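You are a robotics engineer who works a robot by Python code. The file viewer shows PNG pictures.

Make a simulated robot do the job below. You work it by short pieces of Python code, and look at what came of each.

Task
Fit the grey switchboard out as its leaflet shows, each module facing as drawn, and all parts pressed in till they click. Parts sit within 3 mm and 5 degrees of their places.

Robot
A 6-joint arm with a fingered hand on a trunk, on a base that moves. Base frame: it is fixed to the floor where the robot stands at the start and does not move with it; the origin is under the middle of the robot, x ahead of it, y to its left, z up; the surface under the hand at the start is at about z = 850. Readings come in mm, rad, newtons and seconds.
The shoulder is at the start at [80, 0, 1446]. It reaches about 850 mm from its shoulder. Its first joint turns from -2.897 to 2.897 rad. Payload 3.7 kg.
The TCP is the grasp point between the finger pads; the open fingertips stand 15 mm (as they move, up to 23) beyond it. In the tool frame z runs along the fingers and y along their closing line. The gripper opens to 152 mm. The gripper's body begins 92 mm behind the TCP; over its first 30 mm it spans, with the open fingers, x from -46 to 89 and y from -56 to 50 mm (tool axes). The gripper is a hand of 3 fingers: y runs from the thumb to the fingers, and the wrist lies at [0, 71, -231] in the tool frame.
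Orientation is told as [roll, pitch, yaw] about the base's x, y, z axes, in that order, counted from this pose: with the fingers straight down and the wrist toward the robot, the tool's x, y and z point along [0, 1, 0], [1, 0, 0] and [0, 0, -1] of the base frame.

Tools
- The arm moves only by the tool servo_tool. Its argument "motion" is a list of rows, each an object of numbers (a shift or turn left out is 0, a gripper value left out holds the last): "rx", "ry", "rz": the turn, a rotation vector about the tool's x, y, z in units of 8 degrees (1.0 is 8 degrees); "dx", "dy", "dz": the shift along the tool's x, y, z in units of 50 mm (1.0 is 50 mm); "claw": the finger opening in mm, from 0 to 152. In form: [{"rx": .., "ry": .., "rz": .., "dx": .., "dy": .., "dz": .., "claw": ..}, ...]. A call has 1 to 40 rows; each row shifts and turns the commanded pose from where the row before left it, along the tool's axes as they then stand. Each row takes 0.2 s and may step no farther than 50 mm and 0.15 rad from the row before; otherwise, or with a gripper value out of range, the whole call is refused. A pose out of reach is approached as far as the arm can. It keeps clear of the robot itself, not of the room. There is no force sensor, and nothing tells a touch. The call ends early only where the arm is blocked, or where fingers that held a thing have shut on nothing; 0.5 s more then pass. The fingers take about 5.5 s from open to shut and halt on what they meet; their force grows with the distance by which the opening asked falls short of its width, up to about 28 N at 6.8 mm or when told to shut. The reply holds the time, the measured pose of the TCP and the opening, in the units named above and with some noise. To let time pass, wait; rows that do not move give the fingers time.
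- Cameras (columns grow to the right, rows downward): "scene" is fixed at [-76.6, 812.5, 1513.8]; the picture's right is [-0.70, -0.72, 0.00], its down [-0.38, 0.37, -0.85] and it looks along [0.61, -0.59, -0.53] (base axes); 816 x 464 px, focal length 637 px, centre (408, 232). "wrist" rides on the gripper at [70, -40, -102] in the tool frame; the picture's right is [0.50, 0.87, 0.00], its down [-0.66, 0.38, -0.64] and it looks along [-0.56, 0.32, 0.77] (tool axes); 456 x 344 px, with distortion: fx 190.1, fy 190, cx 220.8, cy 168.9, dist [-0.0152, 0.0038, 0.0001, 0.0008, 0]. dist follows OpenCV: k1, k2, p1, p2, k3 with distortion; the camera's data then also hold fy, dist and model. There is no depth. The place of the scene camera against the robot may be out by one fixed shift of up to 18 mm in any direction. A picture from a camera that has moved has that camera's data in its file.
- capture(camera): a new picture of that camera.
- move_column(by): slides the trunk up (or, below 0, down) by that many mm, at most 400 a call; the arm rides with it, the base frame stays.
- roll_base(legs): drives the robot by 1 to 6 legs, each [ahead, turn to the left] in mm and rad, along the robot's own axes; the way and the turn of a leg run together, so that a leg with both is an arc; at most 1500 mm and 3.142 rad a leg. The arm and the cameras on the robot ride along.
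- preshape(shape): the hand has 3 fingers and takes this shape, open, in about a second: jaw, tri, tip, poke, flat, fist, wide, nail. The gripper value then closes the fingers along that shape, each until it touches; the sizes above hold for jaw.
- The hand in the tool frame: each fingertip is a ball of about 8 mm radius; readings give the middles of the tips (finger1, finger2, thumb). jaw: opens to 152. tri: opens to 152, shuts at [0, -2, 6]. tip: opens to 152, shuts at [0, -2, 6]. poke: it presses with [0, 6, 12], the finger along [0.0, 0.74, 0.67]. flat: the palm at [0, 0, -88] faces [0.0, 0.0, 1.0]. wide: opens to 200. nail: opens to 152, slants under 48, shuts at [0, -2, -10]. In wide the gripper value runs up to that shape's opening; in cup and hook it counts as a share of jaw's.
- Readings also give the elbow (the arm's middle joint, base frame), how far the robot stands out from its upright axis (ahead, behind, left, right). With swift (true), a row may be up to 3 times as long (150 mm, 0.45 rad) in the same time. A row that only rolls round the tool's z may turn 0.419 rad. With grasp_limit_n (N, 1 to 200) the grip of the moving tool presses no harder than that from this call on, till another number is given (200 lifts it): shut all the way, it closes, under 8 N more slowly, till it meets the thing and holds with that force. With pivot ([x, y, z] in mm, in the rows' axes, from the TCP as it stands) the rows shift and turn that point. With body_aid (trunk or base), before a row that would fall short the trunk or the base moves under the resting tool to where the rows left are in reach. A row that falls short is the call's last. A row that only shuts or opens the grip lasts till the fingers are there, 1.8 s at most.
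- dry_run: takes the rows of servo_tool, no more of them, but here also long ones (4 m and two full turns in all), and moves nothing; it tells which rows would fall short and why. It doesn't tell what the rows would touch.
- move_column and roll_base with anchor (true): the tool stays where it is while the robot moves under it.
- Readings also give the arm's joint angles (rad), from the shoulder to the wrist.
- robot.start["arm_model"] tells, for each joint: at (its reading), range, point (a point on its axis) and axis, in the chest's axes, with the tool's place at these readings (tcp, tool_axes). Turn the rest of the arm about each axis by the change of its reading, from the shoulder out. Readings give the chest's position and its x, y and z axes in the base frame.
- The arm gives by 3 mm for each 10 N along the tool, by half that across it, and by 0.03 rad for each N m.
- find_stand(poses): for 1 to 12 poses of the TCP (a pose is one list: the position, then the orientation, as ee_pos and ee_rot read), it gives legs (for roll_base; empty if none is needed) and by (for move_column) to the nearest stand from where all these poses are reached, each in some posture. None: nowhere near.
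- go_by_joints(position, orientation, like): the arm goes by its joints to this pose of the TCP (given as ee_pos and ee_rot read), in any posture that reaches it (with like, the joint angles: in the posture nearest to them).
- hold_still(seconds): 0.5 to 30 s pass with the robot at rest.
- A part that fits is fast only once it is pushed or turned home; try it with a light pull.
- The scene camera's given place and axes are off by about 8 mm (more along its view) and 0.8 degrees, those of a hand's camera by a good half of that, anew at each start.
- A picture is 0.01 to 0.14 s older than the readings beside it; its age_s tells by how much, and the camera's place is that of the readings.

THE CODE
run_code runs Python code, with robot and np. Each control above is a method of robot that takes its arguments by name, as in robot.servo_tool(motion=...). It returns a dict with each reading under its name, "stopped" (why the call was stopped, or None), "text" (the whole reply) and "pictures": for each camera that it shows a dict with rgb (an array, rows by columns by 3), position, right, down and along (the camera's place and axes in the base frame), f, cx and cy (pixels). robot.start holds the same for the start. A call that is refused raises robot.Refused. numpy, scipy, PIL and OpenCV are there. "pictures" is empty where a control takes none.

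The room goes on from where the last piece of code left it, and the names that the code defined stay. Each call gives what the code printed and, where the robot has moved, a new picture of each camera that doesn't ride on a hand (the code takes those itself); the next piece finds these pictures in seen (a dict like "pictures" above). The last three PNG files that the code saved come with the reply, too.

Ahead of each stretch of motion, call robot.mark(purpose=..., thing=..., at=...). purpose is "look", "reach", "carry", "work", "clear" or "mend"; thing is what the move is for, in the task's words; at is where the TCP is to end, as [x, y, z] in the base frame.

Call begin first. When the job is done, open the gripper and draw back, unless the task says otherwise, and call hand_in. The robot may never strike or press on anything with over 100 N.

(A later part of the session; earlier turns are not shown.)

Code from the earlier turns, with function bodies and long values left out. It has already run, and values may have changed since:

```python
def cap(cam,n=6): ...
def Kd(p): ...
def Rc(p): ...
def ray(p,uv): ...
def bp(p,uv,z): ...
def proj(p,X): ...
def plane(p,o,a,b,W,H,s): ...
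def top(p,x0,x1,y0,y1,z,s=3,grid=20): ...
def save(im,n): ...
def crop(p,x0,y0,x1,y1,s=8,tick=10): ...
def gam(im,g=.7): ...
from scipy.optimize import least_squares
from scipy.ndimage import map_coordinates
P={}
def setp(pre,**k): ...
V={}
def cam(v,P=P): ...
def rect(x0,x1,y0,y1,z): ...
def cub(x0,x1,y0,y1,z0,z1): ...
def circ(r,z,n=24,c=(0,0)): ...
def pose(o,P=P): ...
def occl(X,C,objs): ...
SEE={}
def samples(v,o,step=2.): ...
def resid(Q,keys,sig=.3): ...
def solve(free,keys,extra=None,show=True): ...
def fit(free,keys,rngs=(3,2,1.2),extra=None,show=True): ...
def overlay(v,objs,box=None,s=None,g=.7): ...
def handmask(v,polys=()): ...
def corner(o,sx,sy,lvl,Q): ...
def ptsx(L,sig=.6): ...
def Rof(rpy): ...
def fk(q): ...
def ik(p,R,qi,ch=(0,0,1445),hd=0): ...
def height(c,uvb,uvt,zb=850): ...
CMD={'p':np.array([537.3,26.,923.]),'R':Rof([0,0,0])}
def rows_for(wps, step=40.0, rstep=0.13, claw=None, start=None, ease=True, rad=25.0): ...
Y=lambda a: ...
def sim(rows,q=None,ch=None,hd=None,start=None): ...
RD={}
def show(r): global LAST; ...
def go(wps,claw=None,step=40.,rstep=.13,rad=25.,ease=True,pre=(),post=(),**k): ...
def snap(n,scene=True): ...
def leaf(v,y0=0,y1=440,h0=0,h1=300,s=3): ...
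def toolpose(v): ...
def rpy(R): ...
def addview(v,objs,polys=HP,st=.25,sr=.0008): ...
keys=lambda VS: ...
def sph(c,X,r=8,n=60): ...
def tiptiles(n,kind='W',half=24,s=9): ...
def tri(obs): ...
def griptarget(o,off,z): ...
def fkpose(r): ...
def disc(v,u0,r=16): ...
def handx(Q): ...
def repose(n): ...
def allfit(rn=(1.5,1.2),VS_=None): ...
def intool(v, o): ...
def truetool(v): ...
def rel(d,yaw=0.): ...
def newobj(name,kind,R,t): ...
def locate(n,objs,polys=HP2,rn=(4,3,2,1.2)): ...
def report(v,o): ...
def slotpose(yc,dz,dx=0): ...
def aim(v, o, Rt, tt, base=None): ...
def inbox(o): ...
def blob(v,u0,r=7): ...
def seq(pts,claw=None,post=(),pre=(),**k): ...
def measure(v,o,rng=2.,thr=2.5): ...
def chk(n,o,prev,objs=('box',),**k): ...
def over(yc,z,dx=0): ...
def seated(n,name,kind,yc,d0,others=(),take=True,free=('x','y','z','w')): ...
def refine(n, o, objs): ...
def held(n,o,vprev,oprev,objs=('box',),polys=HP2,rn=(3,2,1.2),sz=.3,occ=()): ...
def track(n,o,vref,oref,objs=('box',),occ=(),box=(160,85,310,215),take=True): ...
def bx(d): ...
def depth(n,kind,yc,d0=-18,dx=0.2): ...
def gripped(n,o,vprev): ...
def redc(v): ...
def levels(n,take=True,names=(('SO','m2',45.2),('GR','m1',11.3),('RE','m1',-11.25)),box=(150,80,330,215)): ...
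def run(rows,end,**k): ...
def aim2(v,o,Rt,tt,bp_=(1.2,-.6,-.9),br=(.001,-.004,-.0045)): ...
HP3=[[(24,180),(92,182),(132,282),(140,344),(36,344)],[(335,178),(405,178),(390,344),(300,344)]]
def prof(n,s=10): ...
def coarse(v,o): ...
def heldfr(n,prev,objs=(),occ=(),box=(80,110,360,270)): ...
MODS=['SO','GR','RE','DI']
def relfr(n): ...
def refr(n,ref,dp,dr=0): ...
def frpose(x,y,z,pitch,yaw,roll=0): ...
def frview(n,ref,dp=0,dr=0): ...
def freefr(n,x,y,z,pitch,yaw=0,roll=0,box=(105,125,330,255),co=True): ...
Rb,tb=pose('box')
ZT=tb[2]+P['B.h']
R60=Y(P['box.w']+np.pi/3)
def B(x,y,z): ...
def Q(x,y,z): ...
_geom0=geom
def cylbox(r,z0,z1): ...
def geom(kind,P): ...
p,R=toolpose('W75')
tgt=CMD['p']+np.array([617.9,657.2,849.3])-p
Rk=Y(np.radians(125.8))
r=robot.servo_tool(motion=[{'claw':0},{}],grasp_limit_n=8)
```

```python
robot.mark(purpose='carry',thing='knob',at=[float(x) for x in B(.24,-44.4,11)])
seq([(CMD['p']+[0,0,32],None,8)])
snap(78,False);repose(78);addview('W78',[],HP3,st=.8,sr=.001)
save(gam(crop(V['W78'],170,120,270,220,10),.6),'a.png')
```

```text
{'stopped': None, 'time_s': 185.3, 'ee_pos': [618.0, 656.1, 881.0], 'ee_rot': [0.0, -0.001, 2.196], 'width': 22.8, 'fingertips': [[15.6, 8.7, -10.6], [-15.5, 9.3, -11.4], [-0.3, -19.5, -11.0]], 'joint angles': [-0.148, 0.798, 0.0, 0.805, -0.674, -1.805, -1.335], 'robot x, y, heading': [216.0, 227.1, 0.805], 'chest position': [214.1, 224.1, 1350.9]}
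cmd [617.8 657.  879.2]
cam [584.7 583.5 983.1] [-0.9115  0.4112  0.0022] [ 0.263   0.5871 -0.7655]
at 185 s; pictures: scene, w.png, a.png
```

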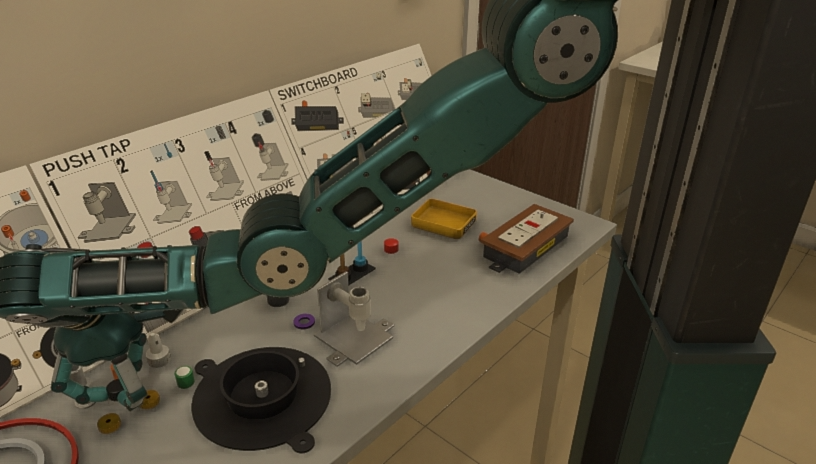

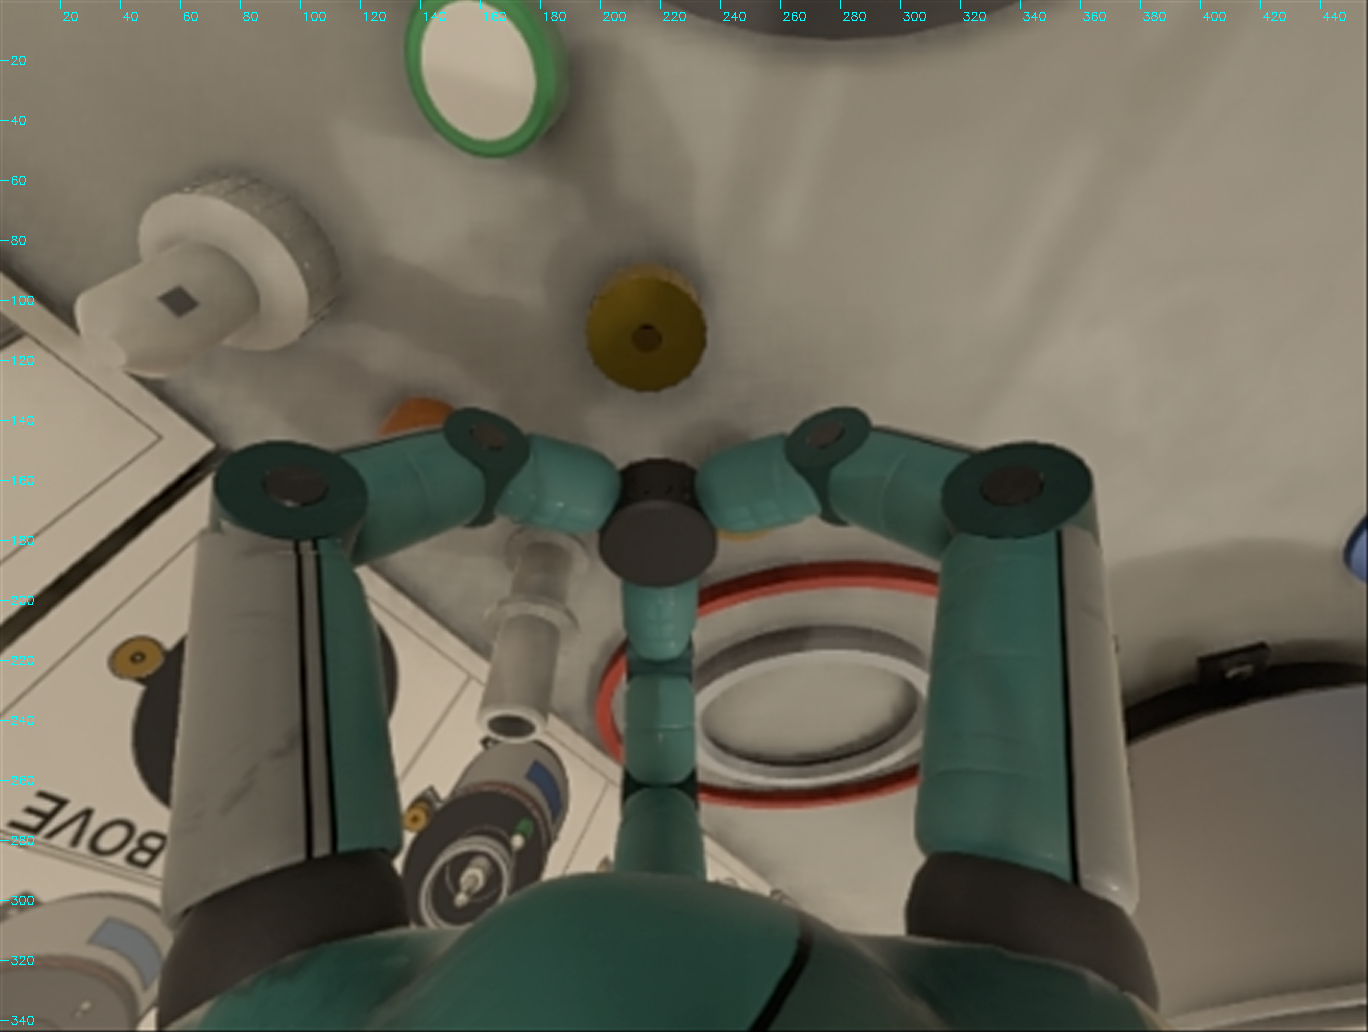

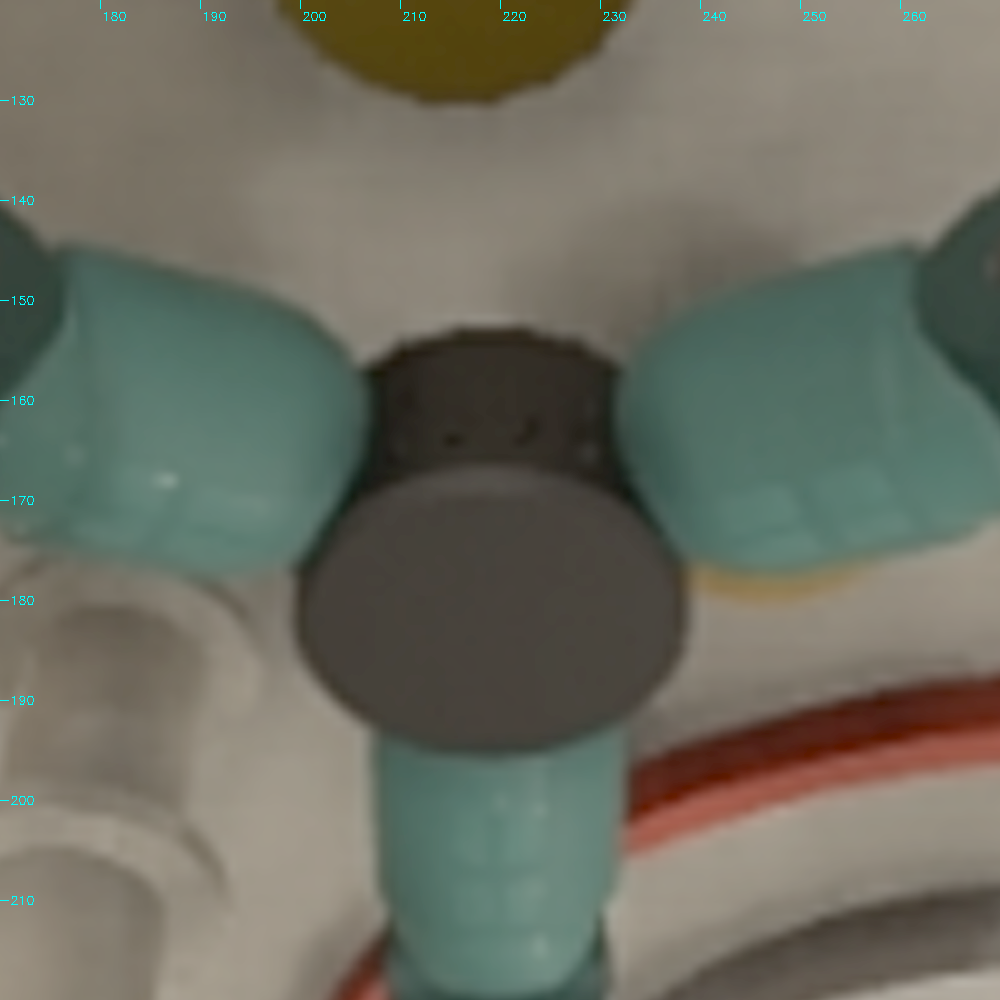

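```python
r=robot.move_column(by=70);show(r);CMD['p']=CMD['p']+[0,0,70]
snap(79,True)
route=[((640,380,964),Y(2.15)),((570,120,964),Y(1.7)),(B(8,-25,58),Y(1.2)),(B(.24,-44.4,44),R60)]
rows,end=rows_for(route,step=40,rad=40)
o,_=sim(rows);print(o)
assert max(e for e,_,_ in o)==0 and min(j for _,_,j in o)>-1.96
run(rows,end)
snap(80,False);repose(80);addview('W80',['box']+MODS+['fr70'],HP3,st=.8,sr=.001)
save(overlay('W80',SEE['W80'],(160,95,340,205),7.5),'a.png')
c_=proj(cam('S79'),np.array([[618,657,958.]]))[0].astype(int);save(gam(crop(V['S79'],c_[0]-45,c_[1]-35,c_[0]+45,c_[1]+35,10),.6),'s.png')
```

```text
{'stopped': None, 'time_s': 186.8, 'ee_pos': [616.1, 656.9, 949.5], 'ee_rot': [0.002, -0.001, 2.196], 'width': 22.8, 'fingertips': [[15.6, 8.7, -10.6], [-15.5, 9.3, -11.4], [-0.3, -19.5, -11.0]], 'joint angles': [-0.148, 0.798, 0.0, 0.801, -0.674, -1.803, -1.333], 'robot x, y, heading': [216.0, 227.1, 0.805], 'chest position': [213.1, 222.2, 1420.9]}
cam [ 584.4  584.1 1051.7] [-0.9112  0.4119  0.0017] [ 0.264   0.5871 -0.7652]
[(0, 0.94, -1.84), (0, 1.16, -1.9), (0, 1.34, -1.93), (0, 1.48, -1.93), (0, 1.6, -1.93), (0, 1.69, -1.91), (0, 1.77, -1.89), (0, 1.85, -1.87), (0, 1.92, -1.87), (0, 1.98, -1.87), (0, 2.02, -1.85), (0, 2.05, -1.83), (0, 2.06, -1.8), (0, 2.05, -1.77), (0, 2.02, -1.73), (0, 1.97, -1.7), (0, 1.91, -1.67), (0, 1.82, -1.63), (0, 1.72, -1.6), (0, 1.59, -1.55), (0, 1.5, -1.52)]
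{'stopped': None, 'time_s': 191.6, 'ee_pos': [494.4, -110.8, 927.1], 'ee_rot': [0.001, 0.003, 1.116], 'width': 23.0, 'fingertips': [[15.6, 8.7, -10.6], [-15.5, 9.3, -11.4], [-0.3, -19.5, -11.0]], 'joint angles': [1.71, 0.368, 0.0, 1.496, -0.618, -1.524, -2.103], 'robot x, y, heading': [216.0, 227.1, 0.805], 'chest position': [213.0, 222.3, 1420.9]}
cmd [ 493.5 -109.6  925.3] []
cam [ 414.1 -116.1 1029.5] [-6.960e-02  9.976e-01  7.000e-04] [ 0.6399  0.0451 -0.7671]
at 192 s; pictures: scene, w.png, a.png, s.png
```

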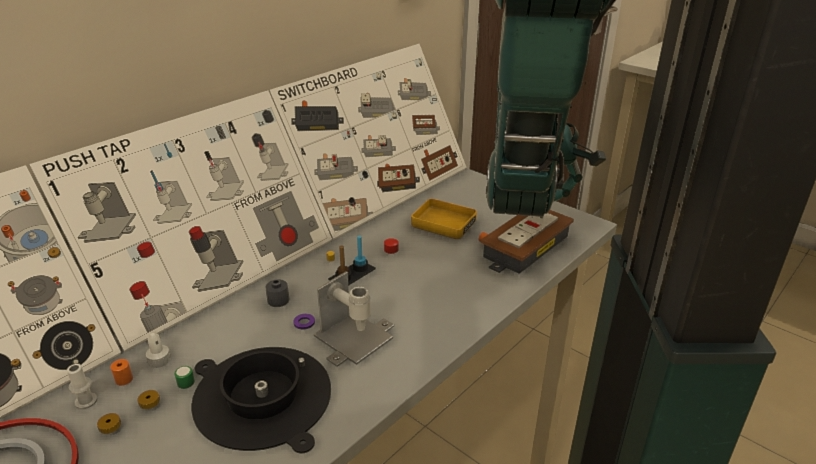

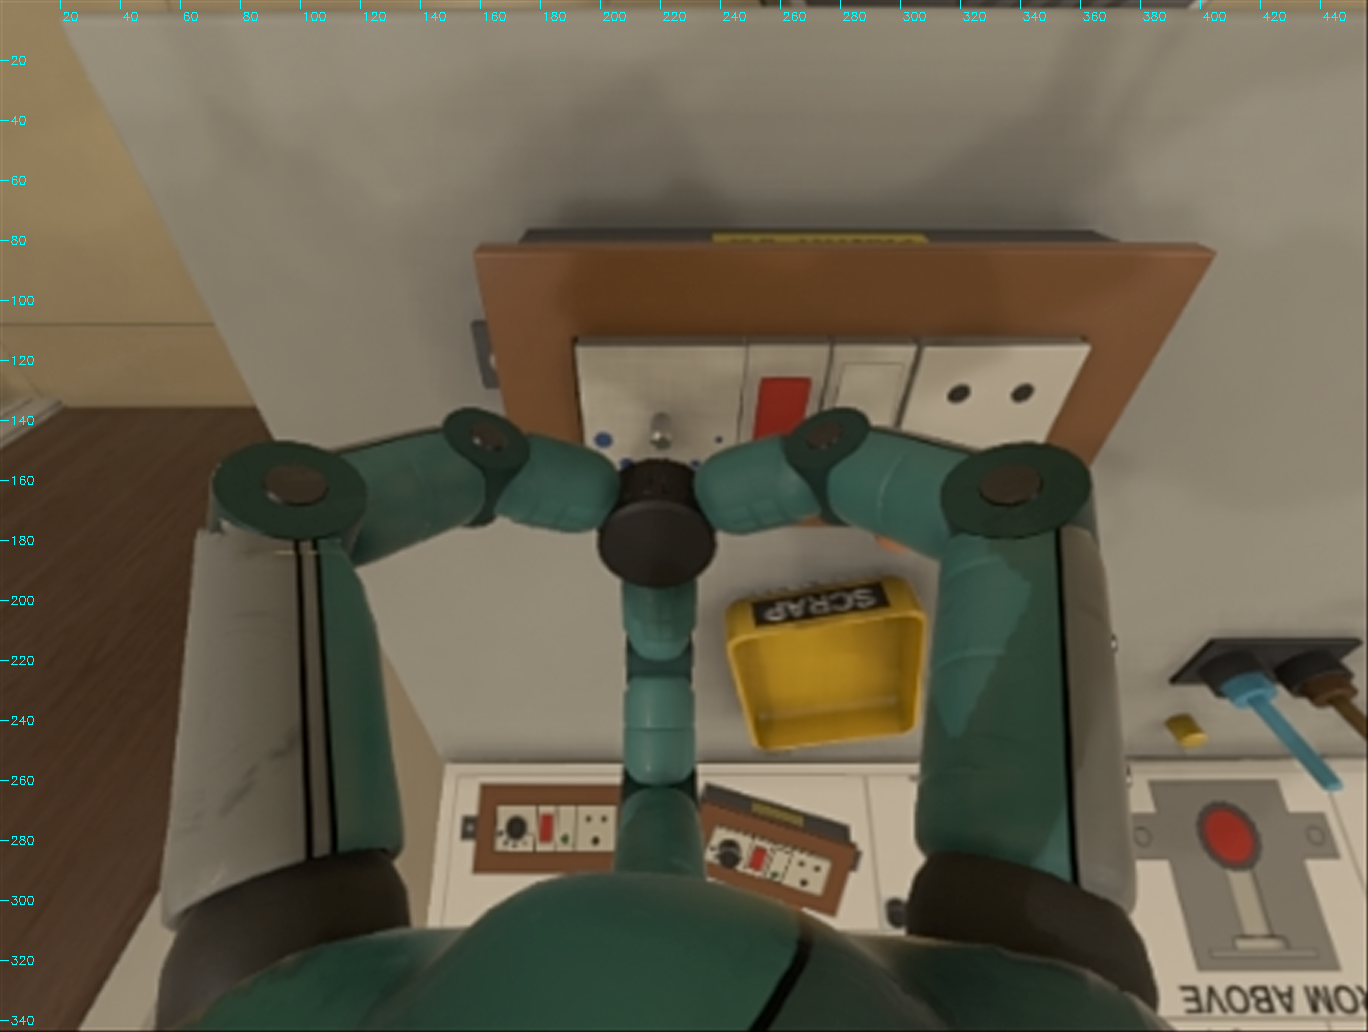

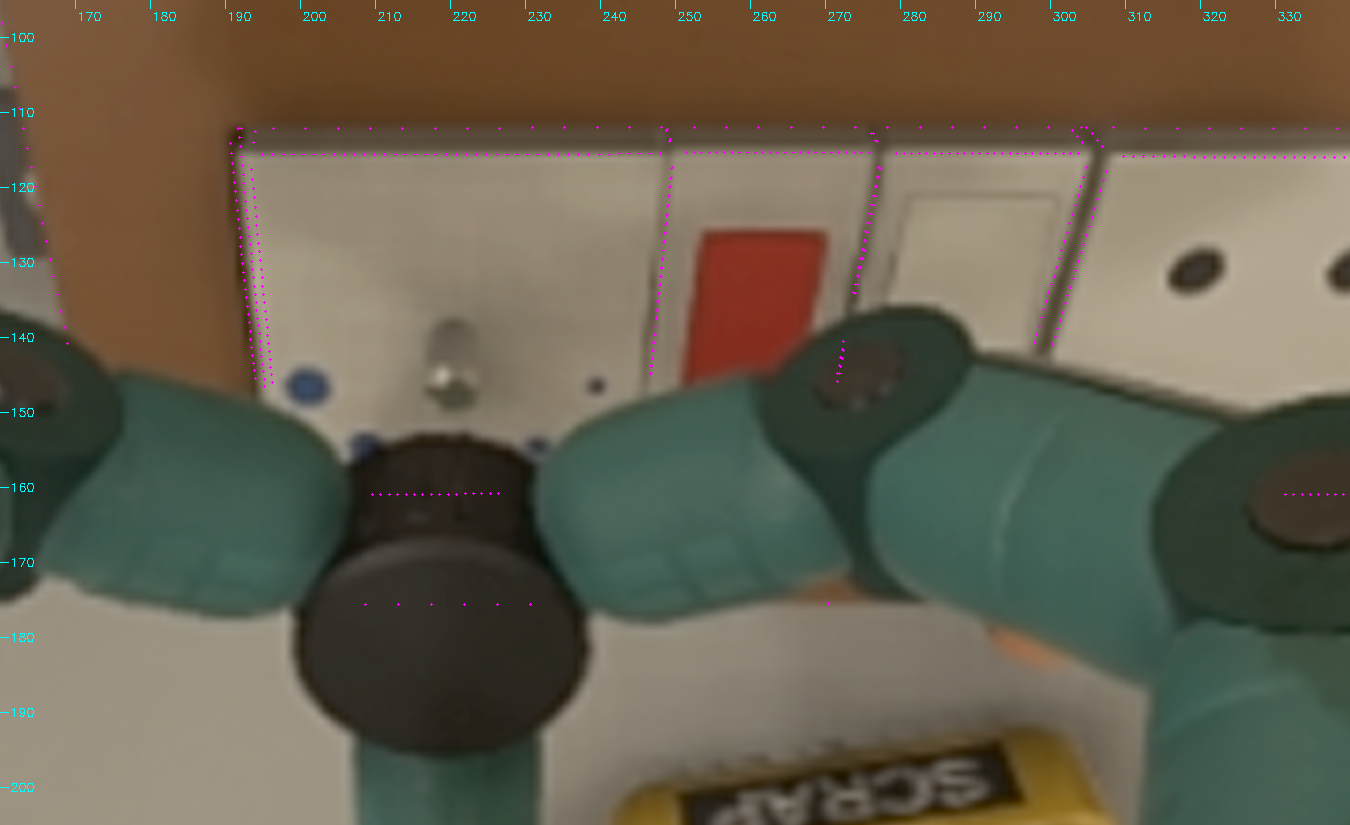

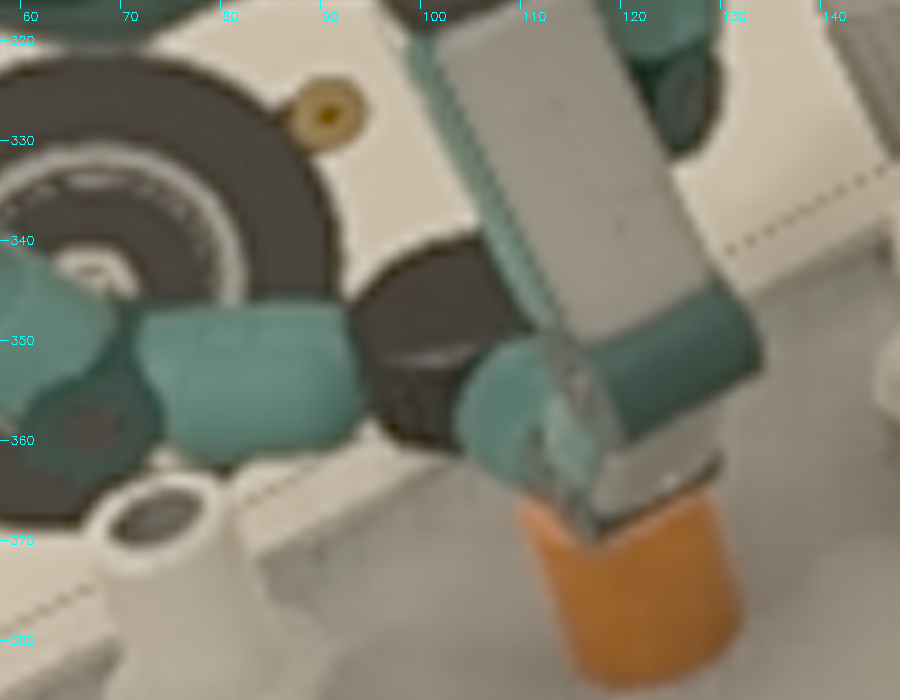

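```python
HK=[[(70,140),(180,132),(206,150),(232,150),(262,132),(368,140),(380,344),(55,344)]]
def boxview(n,show=True):
    v='W%d'%n;repose(n);addview(v,['box']+MODS+['fr70'],HK,st=.8,sr=.001)
    fit([v+'.'],[(v,b) for b in('box','fr70')],(2.5,1.5,1),show=show);p,R=truetool(v)
    print('true',p.round(2),'in box',(Rb.T@(p-tb)-[0,0,P['B.h']]).round(2),'true-cmd',(p-RD[n][1]).round(2),(rpy(R)-rpy(RD[n][2])).round(4),'read',toolpose(v)[0].round(2));return p,R
p,R=boxview(80)
def edgepts(v,c0,ax,angs,w=2.5):
    im=V[v]['rgb'].astype(float);out=[]
    for a in np.radians(angs):
        u=np.array(c0)+[ax[0]*np.cos(a),ax[1]*np.sin(a)];n=np.array([np.cos(a)/ax[0],np.sin(a)/ax[1]]);n/=np.linalg.norm(n)
        s=np.arange(-w-.5,w+.51,.05);q=u+s[:,None]*n
        pr=np.stack([map_coordinates(im[...,c],[q[:,1],q[:,0]],order=3) for c in range(3)],-1);g=np.linalg.norm(pr[20:]-pr[:-20],axis=1);out.append(u+s[10:-10][g.argmax()]*n)
    return np.array(out)
def toolcam(v):
    q=dict(P)
    for a in('tx','ty','tz','rx','ry','rz'): q[v+'.'+a]=0
    return cam(v,q)
def circfit(v,U,z,r=None):
    c=toolcam(v);tp,tR=toolpose(v);o=tR.T@(c['position']-tp);D=np.array([tR.T@ray(c,u) for u in U]);X=(o+D*((z-o[2])/D[:,2])[:,None])[:,:2]
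    s=least_squares(lambda x:np.linalg.norm(X-x[:2],axis=1)-(r or x[2]),[0,0,13],loss='soft_l1',f_scale=.15);return s.x.round(2),s.fun.std().round(2)
print('camera in tool',toolpose('W80')[1].T@(toolcam('W80')['position']-toolpose('W80')[0]))
for v in('W78','W79','W80'):
    if v+'.tx' not in P: repose(int(v[1:]));addview(v,[],HK)
    U=edgepts(v,(219,181),(19.6,14.7),list(range(-10,191,6))+list(range(235,306,6)))
    Ub=edgepts(v,(219,167),(18.3,14.2),range(240,301,4))
    print(v,[circfit(v,U,z) for z in(-14.5,-15.5)],[circfit(v,Ub,z,12.9) for z in(-1.,-2.)])
c80=cam('W80');IB=lambda X:(Rb.T@(X-tb)-[0,0,P['B.h']]).round(2)
save(gam(crop(V['W80'],188,108,252,160,20),.9),'a.png')
```

```text
W80.tx=-0.08(0.21) W80.ty=-0.13(0.17) W80.tz=0.75(0.16) W80.rx=0.0001(0.0009) W80.ry=0.0002(0.0009) W80.rz=-0.0005(0.0008)
{('W80', 'box'): (44, 0.17), ('W80', 'fr70'): (150, 0.1)}
true [ 494.81 -110.77  926.47] in box [  1.08 -46.07  45.68] true-cmd [ 1.36 -1.2   1.18] [0.0013 0.0013 0.0019] read [ 494.44 -110.74  927.14]
camera in tool [  75.02150764  -42.3177105  -104.29658912]
W78 [(array([-1.3 ,  0.52, 13.22]), np.float64(0.36)), (array([-0.45,  0.04, 13.07]), np.float64(0.36))] [(array([-0.02, -0.14, 13.  ]), np.float64(0.12)), (array([ 0.6 , -0.48, 13.  ]), np.float64(0.11))]
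W79 [(array([-1.31,  0.53, 13.23]), np.float64(0.13)), (array([-0.46,  0.05, 13.09]), np.float64(0.13))] [(array([-0.03, -0.14, 13.  ]), np.float64(0.11)), (array([ 0.58, -0.48, 13.  ]), np.float64(0.11))]
W80 [(array([-1.47,  0.41, 13.27]), np.float64(0.36)), (array([-0.62, -0.07, 13.12]), np.float64(0.36))] [(array([-0.24, -0.43, 13.  ]), np.float64(0.4)), (array([ 0.37, -0.79, 13.  ]), np.float64(0.39))]
at 192 s; pictures: a.png
```

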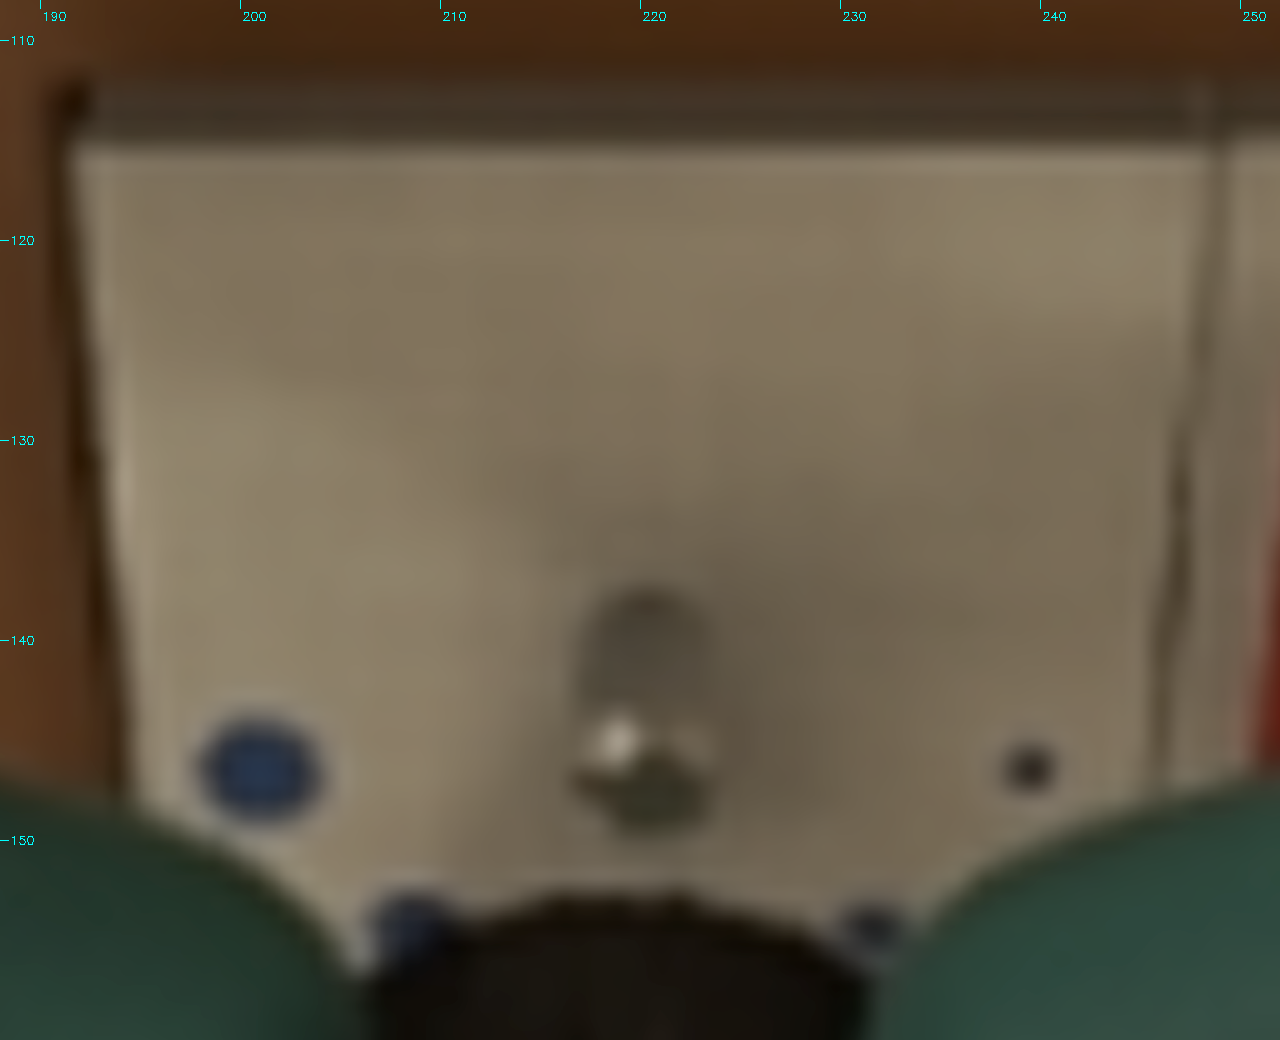

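```python
def dotc(v,u0,w=4):
    im=V[v]['rgb'].astype(float)[...,0];x,y=int(round(u0[0])),int(round(u0[1]));a=im[y-w:y+w+1,x-w:x+w+1];bg=np.median(np.r_[a[0],a[-1],a[:,0],a[:,-1]]);d=np.clip(bg-a-.3*(bg-a.min()),0,None)
    yy,xx=np.mgrid[y-w:y+w+1,x-w:x+w+1];return np.array([(d*xx).sum(),(d*yy).sum()])/d.sum()
zf=ZT+11.6
for v,us,sb,ne,fe in(('W69',[(140.7,188.5),(151.6,196),(165,198.5),(177,195.6),(184,188.2)],(160.6,180),(155,158.7),(165,201.8)),('W73',[(140.5,194.7),(151.2,201.8),(164.7,204.2),(176.5,201.5),(183.3,194.3)],(160.3,186.6),(155,165.4),(165,207.6))):
    D=np.array([IB(bp(cam(v),dotc(v,u,3 if i else 4),zf)) for i,u in enumerate(us)])[:,:2]
    s=least_squares(lambda x:np.linalg.norm(D-x[:2],axis=1)-x[2],[0,-45,17]);print(v,D.tolist(),s.x.round(2),'mid',D[[0,4]].mean(0),'shaft near',IB(bp(cam(v),sb,zf)),'edges',IB(bp(cam(v),ne,zf))[0],IB(bp(cam(v),fe,zf))[0])
v='W80';D=np.array([IB(bp(cam(v),dotc(v,u),zf)) for u in((200.9,146.5),(239.4,146.4))]);print(D,D.mean(0),IB(bp(cam(v),(220.3,137.4),zf)),IB(bp(cam(v),(191.4,115.3),zf)),IB(bp(cam(v),(248.6,115.3),zf)))
print([IB(bp(cam(v),(220.2,146.3),zf+h)) for h in(6,7,8)])
```

```text
W69 [[7.04, -61.35], [15.25, -54.85], [18.44, -44.58], [15.15, -34.39], [6.67, -27.81]] [  0.48 -44.66  17.94] mid [  6.855 -44.58 ] shaft near [ -2.01 -44.02  11.6 ] edges -21.79 22.76
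W73 [[7.6, -63.06], [15.87, -56.44], [19.15, -46.09], [15.84, -35.76], [7.24, -29.07]] [  0.92 -46.13  18.19] mid [  7.42  -46.065] shaft near [ -1.42 -45.51  11.6 ] edges -22.15 23.71
[[  6.87 -62.41  11.6 ]
 [  8.51 -27.39  11.6 ]] [  7.69 -44.9   11.6 ] [ -2.49 -45.42  11.6 ] [-22.14 -67.67  11.6 ] [-22.05 -23.56  11.6 ]
[array([  2.42, -45.51,  17.6 ]), array([  1.76, -45.51,  18.6 ]), array([  1.11, -45.51,  19.6 ])]
at 192 s; pictures: none, as the robot has not moved
```

```python
seq([(bx([-.7,.85,-14]),None,7),(bx([-.7,.85,-22.3]),None,4.2)])
snap(81,False);p,R=boxview(81)
v='W81'
save(overlay(v,SEE[v],(160,95,340,205),7.5),'a.png')
def face(v):
    # near edge of the dimmer's face and its two side edges
    c=cam(v);im=V[v]['rgb'].astype(float);out=[]
    for pts,d in(([(-22.1,y) for y in np.arange(-58,-32,2.)],(1,0)),([(x,-67.6) for x in np.arange(-21,-16,.7)],(0,1))):
        s=np.arange(-2,2.01,.05);pr=0
        for q in pts:
            X=tb+np.array([[q[0]+t*d[0],q[1]+t*d[1],P['B.h']+11.6] for t in s])@Rb.T;u=proj(c,X);pr=pr+map_coordinates(im[...,1],[u[:,1],u[:,0]],order=3)
        g=pr[10:]-pr[:-10];out.append(round(float(s[5:-5][g.argmax()]),2))
    return out
print(face('W80'),face('W81'))
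```

```text
{'stopped': None, 'time_s': 193.1, 'ee_pos': [493.9, -109.4, 903.2], 'ee_rot': [0.002, 0.003, 1.118], 'width': 23.1, 'fingertips': [[15.6, 8.7, -10.6], [-15.5, 9.3, -11.4], [-0.3, -19.5, -11.0]], 'joint angles': [1.71, 0.354, 0.0, 1.429, -0.623, -1.459, -2.058], 'robot x, y, heading': [216.0, 227.1, 0.805], 'chest position': [213.2, 221.9, 1420.9]}
cmd [ 492.7 -108.8  903. ]
cam [ 413.5 -115.  1006.2] [-0.0702  0.9976  0.0011] [ 0.6387  0.0458 -0.7681]
W81.tx=-0.08(0.19) W81.ty=-0.44(0.14) W81.tz=0.45(0.13) W81.rx=0.0003(0.0009) W81.ry=0.0004(0.0009) W81.rz=-0.0012(0.0007)
{('W81', 'box'): (47, 0.15), ('W81', 'fr70'): (149, 0.12)}
true [ 493.41 -109.52  902.91] in box [ -0.23 -44.72  22.13] true-cmd [ 0.71 -0.75 -0.07] [0.0031 0.0019 0.0036] read [ 493.49 -109.49  903.56]
[0.1, 0.1] [-0.3, 0.1]
at 193 s; pictures: scene, w.png, a.png
```

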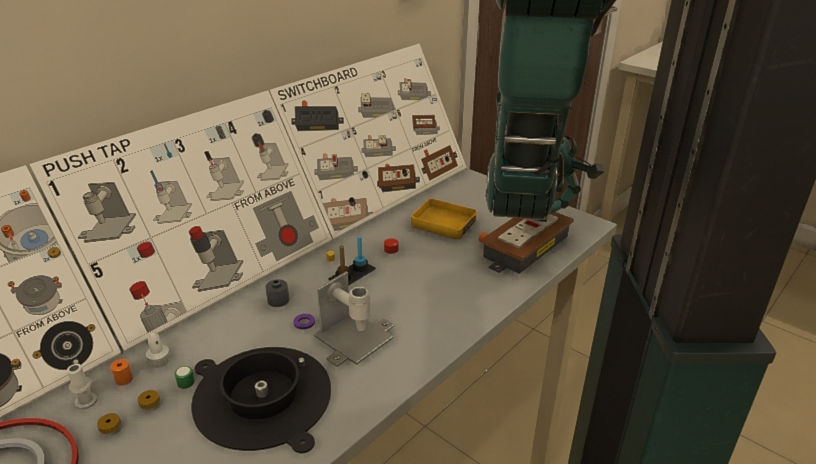

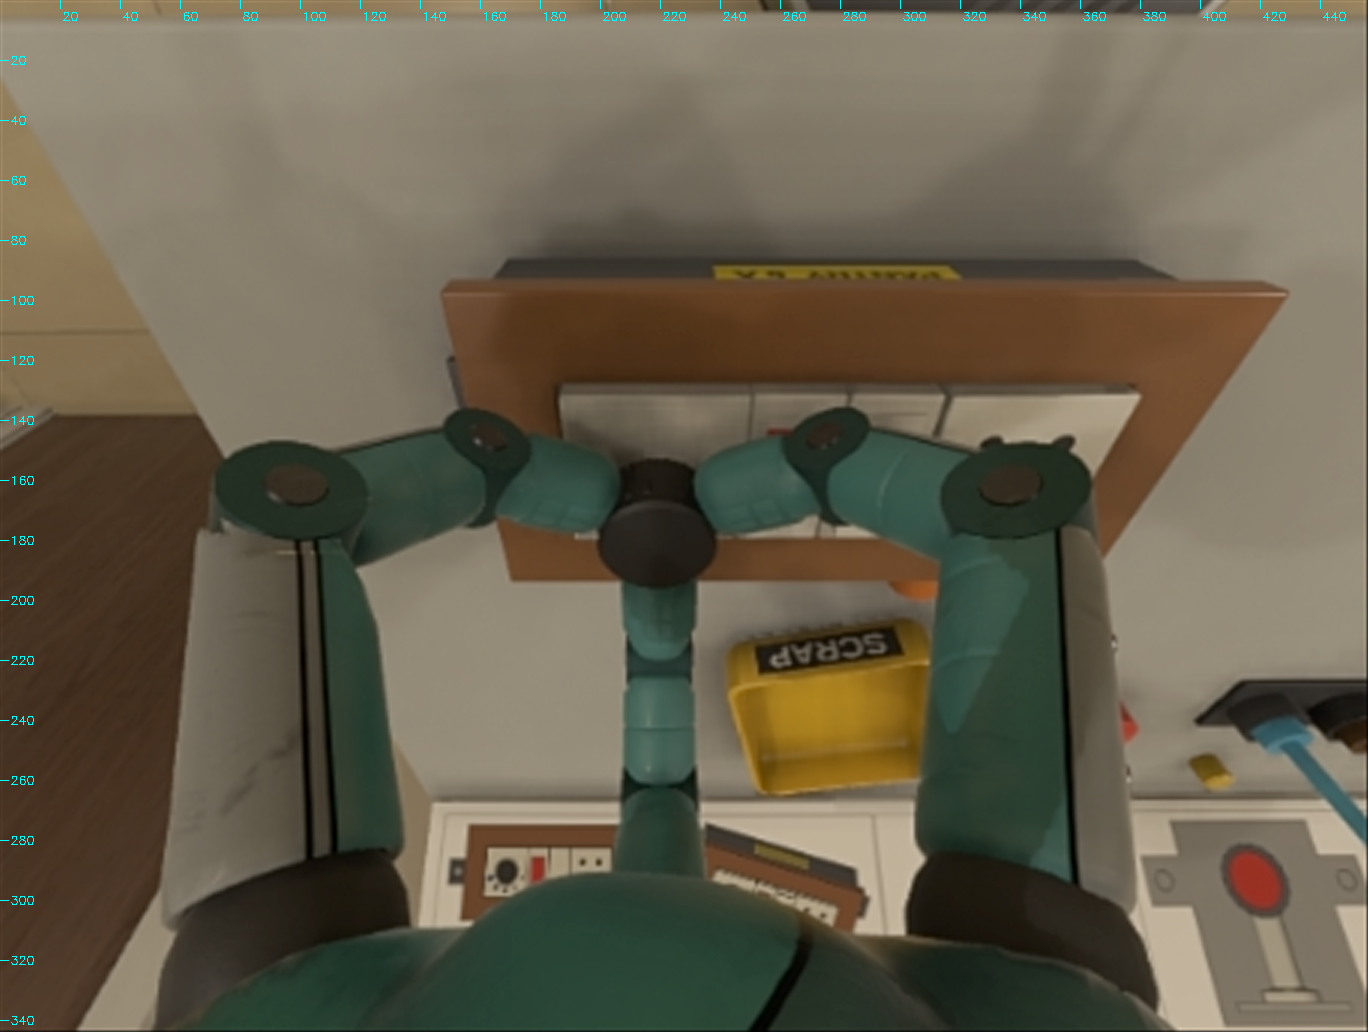

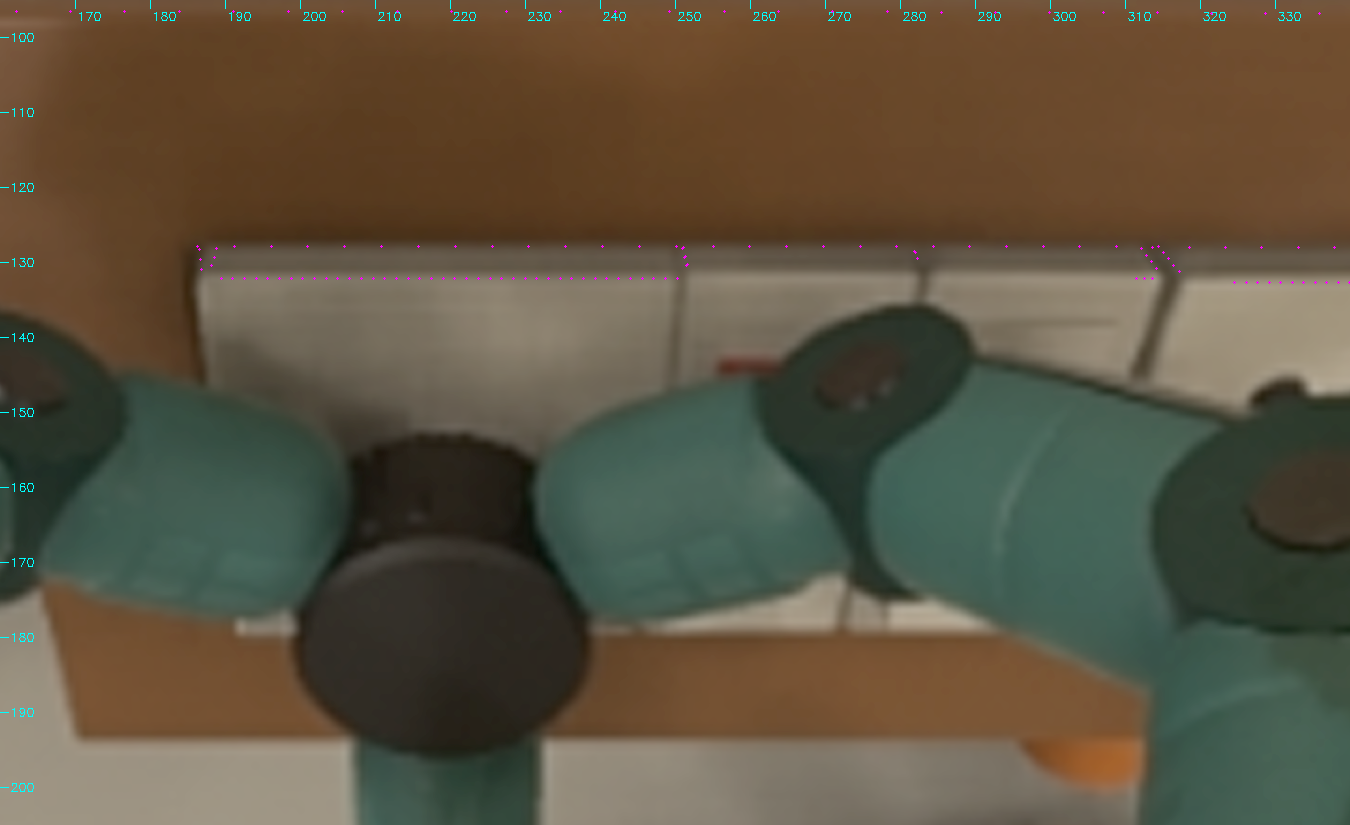

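```python
seq([(bx([.3,-.45,-1]),None,1.2),(bx([.3,-.45,-6.5]),None,1.9)])
snap(82,False);p,R=boxview(82);v='W82'
def knobin(v):
    U=edgepts(v,(219,181),(19.6,14.7),list(range(-10,191,6))+list(range(235,306,6)));Ub=edgepts(v,(219,167),(18.3,14.2),range(240,301,4));print('knob',circfit(v,U,-15.5),circfit(v,Ub,-1.5,13.))
knobin('W81');knobin(v);print(face(v))
save(gam(crop(V[v],160,105,290,205,9)),'a.png')
```

```text
{'stopped': None, 'time_s': 194.4, 'ee_pos': [493.4, -110.2, 897.3], 'ee_rot': [0.001, 0.003, 1.118], 'width': 23.1, 'fingertips': [[15.6, 8.7, -10.6], [-15.5, 9.3, -11.4], [-0.3, -19.5, -11.0]], 'joint angles': [1.71, 0.356, 0.0, 1.403, -0.625, -1.438, -2.044], 'robot x, y, heading': [216.0, 227.1, 0.805], 'chest position': [213.2, 222.0, 1420.9]}
cmd [ 493.  -109.2  896.5]
cam [ 413.6 -115.  1000.5] [-7.130e-02  9.975e-01 -6.000e-04] [ 0.6394  0.0452 -0.7676]
W82.tx=-0.07(0.20) W82.ty=-0.29(0.13) W82.tz=0.87(0.13) W82.rx=-0.0002(0.0009) W82.ry=-0.0002(0.0009) W82.rz=0.0006(0.0007)
{('W82', 'box'): (49, 0.09), ('W82', 'fr70'): (132, 0.11)}
true [ 494.03 -110.23  896.89] in box [  0.34 -45.47  16.1 ] true-cmd [ 1.   -1.03  0.4 ] [0.002  0.0018 0.0026] read [ 493.67 -110.16  897.72]
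knob (array([-0.66, -0.  , 13.16]), np.float64(0.54)) (array([ 0.07, -0.33, 13.  ]), np.float64(0.1))
knob (array([-0.55,  0.04, 13.09]), np.float64(0.21)) (array([ 0.06, -0.33, 13.  ]), np.float64(0.1))
[-0.5, 0.1]
at 194 s; pictures: scene, w.png, a.png
```

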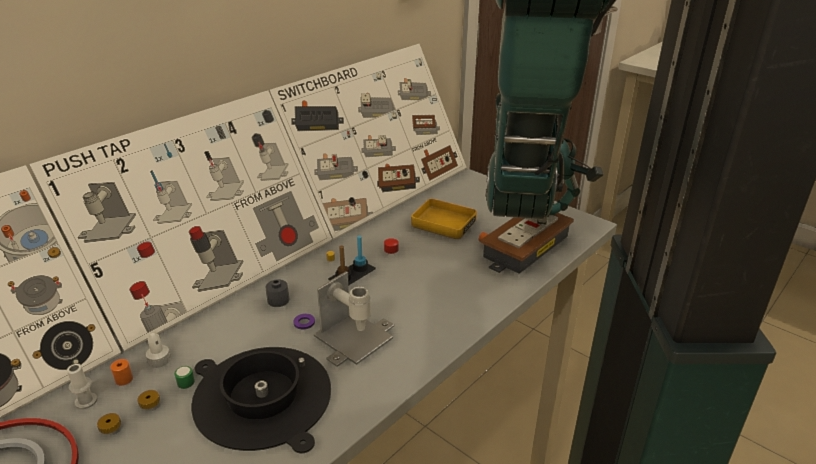

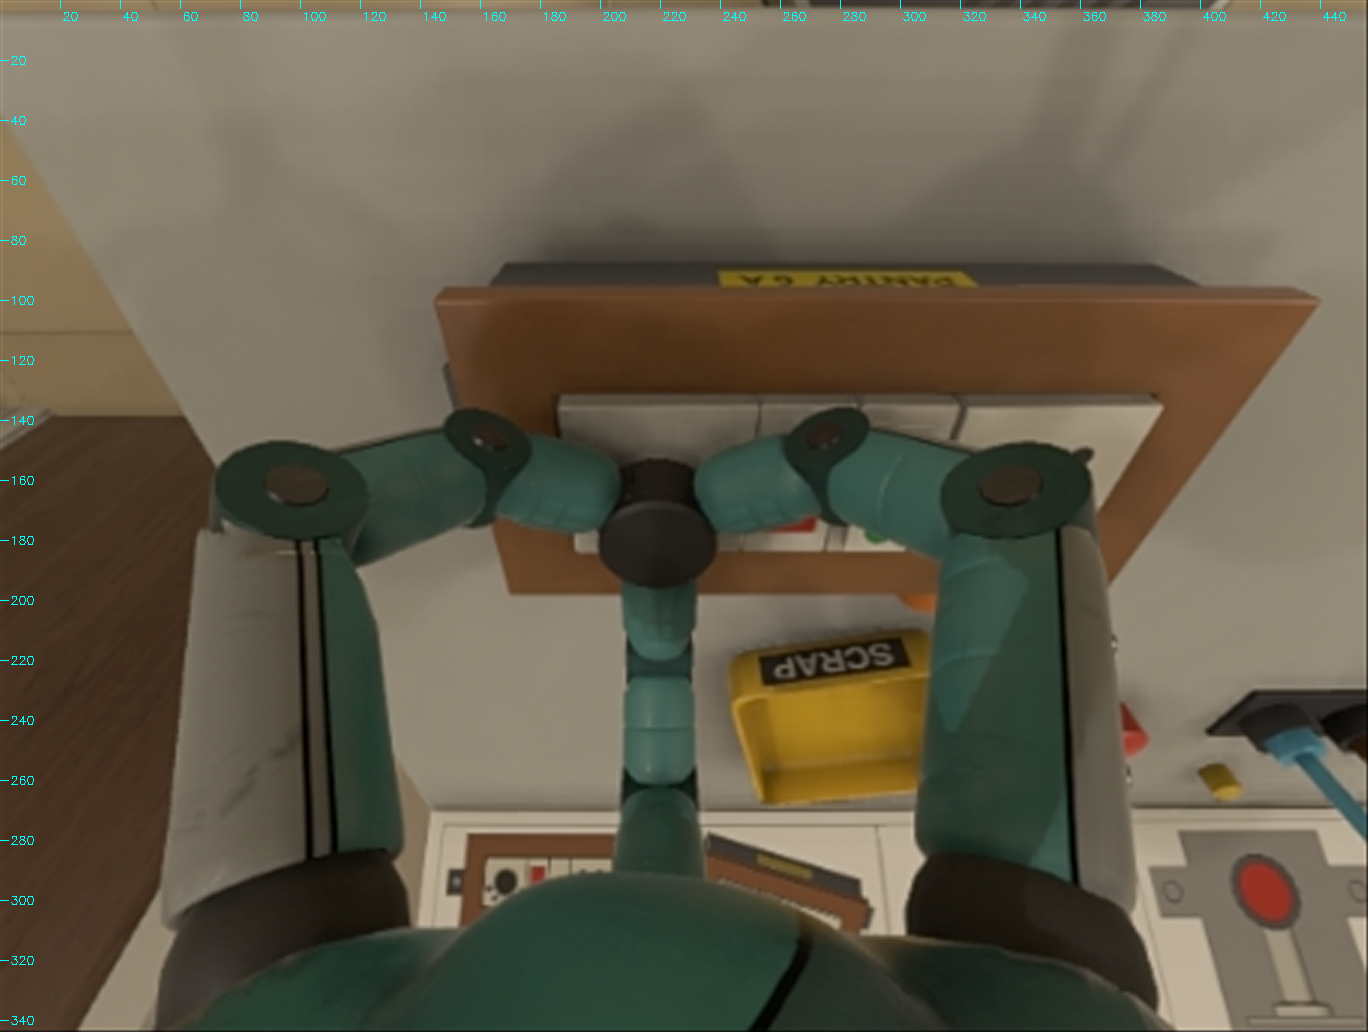

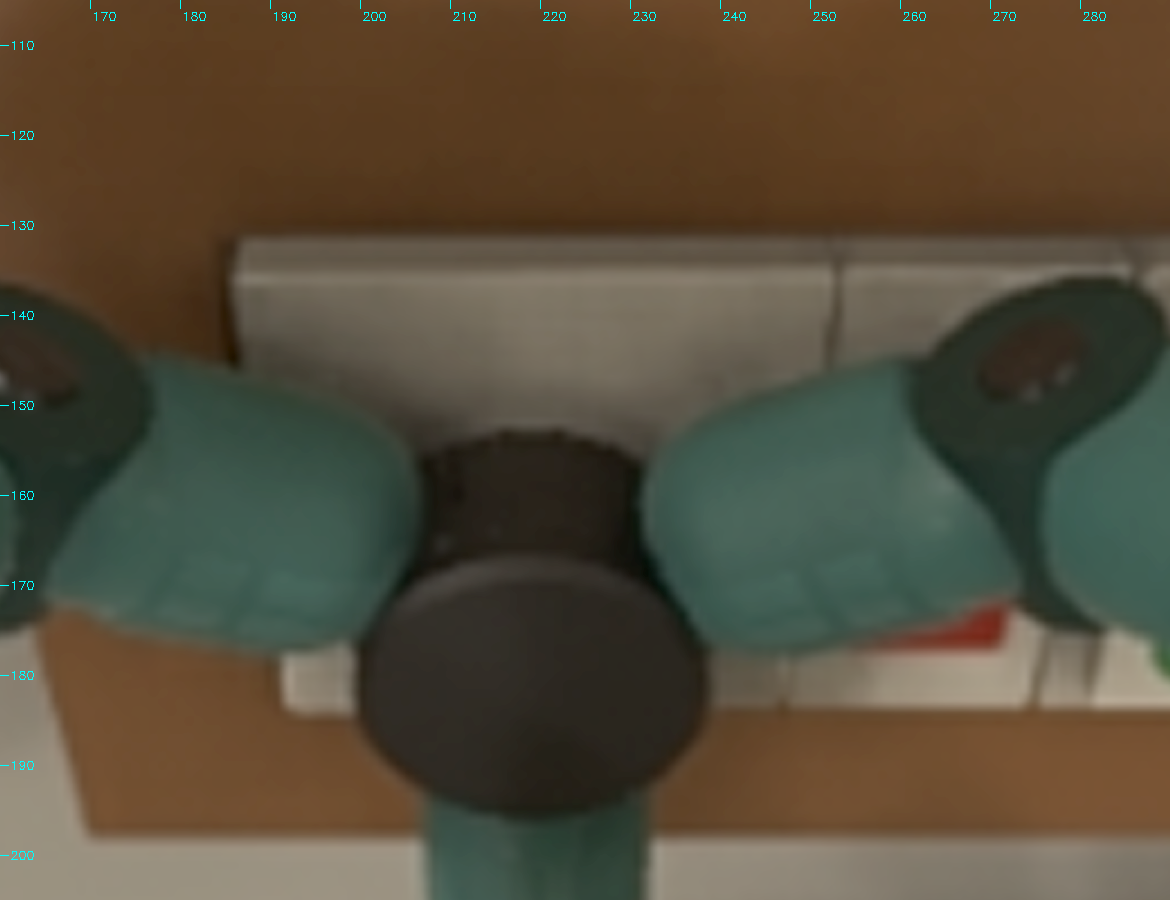

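```python
pz=bx([0,0,-9.5]);robot.mark(purpose='work',thing='knob',at=[float(x) for x in pz])
seq([(pz,None,1.9)],post=[{}])
snap(83,False);p,R=boxview(83);v='W83';knobin(v);print(face(v))
save(gam(crop(V[v],160,105,290,205,9)),'a.png')
```

```text
{'stopped': None, 'time_s': 196.1, 'ee_pos': [494.3, -110.6, 890.6], 'ee_rot': [-0.001, 0.005, 1.118], 'width': 23.1, 'fingertips': [[15.6, 8.7, -10.6], [-15.5, 9.3, -11.4], [-0.3, -19.5, -11.0]], 'joint angles': [1.71, 0.356, 0.0, 1.379, -0.628, -1.415, -2.026], 'robot x, y, heading': [216.0, 227.1, 0.805], 'chest position': [214.0, 223.0, 1421.5]}
cmd [ 493.  -109.2  887. ]
cam [ 414.1 -114.8  993.8] [-0.072   0.9974 -0.004 ] [ 0.6407  0.0432 -0.7666]
W83.tx=0.28(0.19) W83.ty=-1.17(0.13) W83.tz=0.48(0.13) W83.rx=0.0004(0.0009) W83.ry=0.0003(0.0009) W83.rz=-0.0002(0.0007)
{('W83', 'box'): (45, 0.13), ('W83', 'fr70'): (116, 0.11)}
true [ 494.22 -110.26  890.46] in box [  0.53 -45.51   9.68] true-cmd [ 1.19 -1.06  3.48] [-0.0012  0.0046  0.0033] read [ 494.87 -110.52  891.62]
knob (array([-1.16,  0.53, 13.15]), np.float64(0.19)) (array([-0.41,  0.07, 13.  ]), np.float64(0.12))
[-0.7, 0.0]
at 196 s; pictures: scene, w.png, a.png
```

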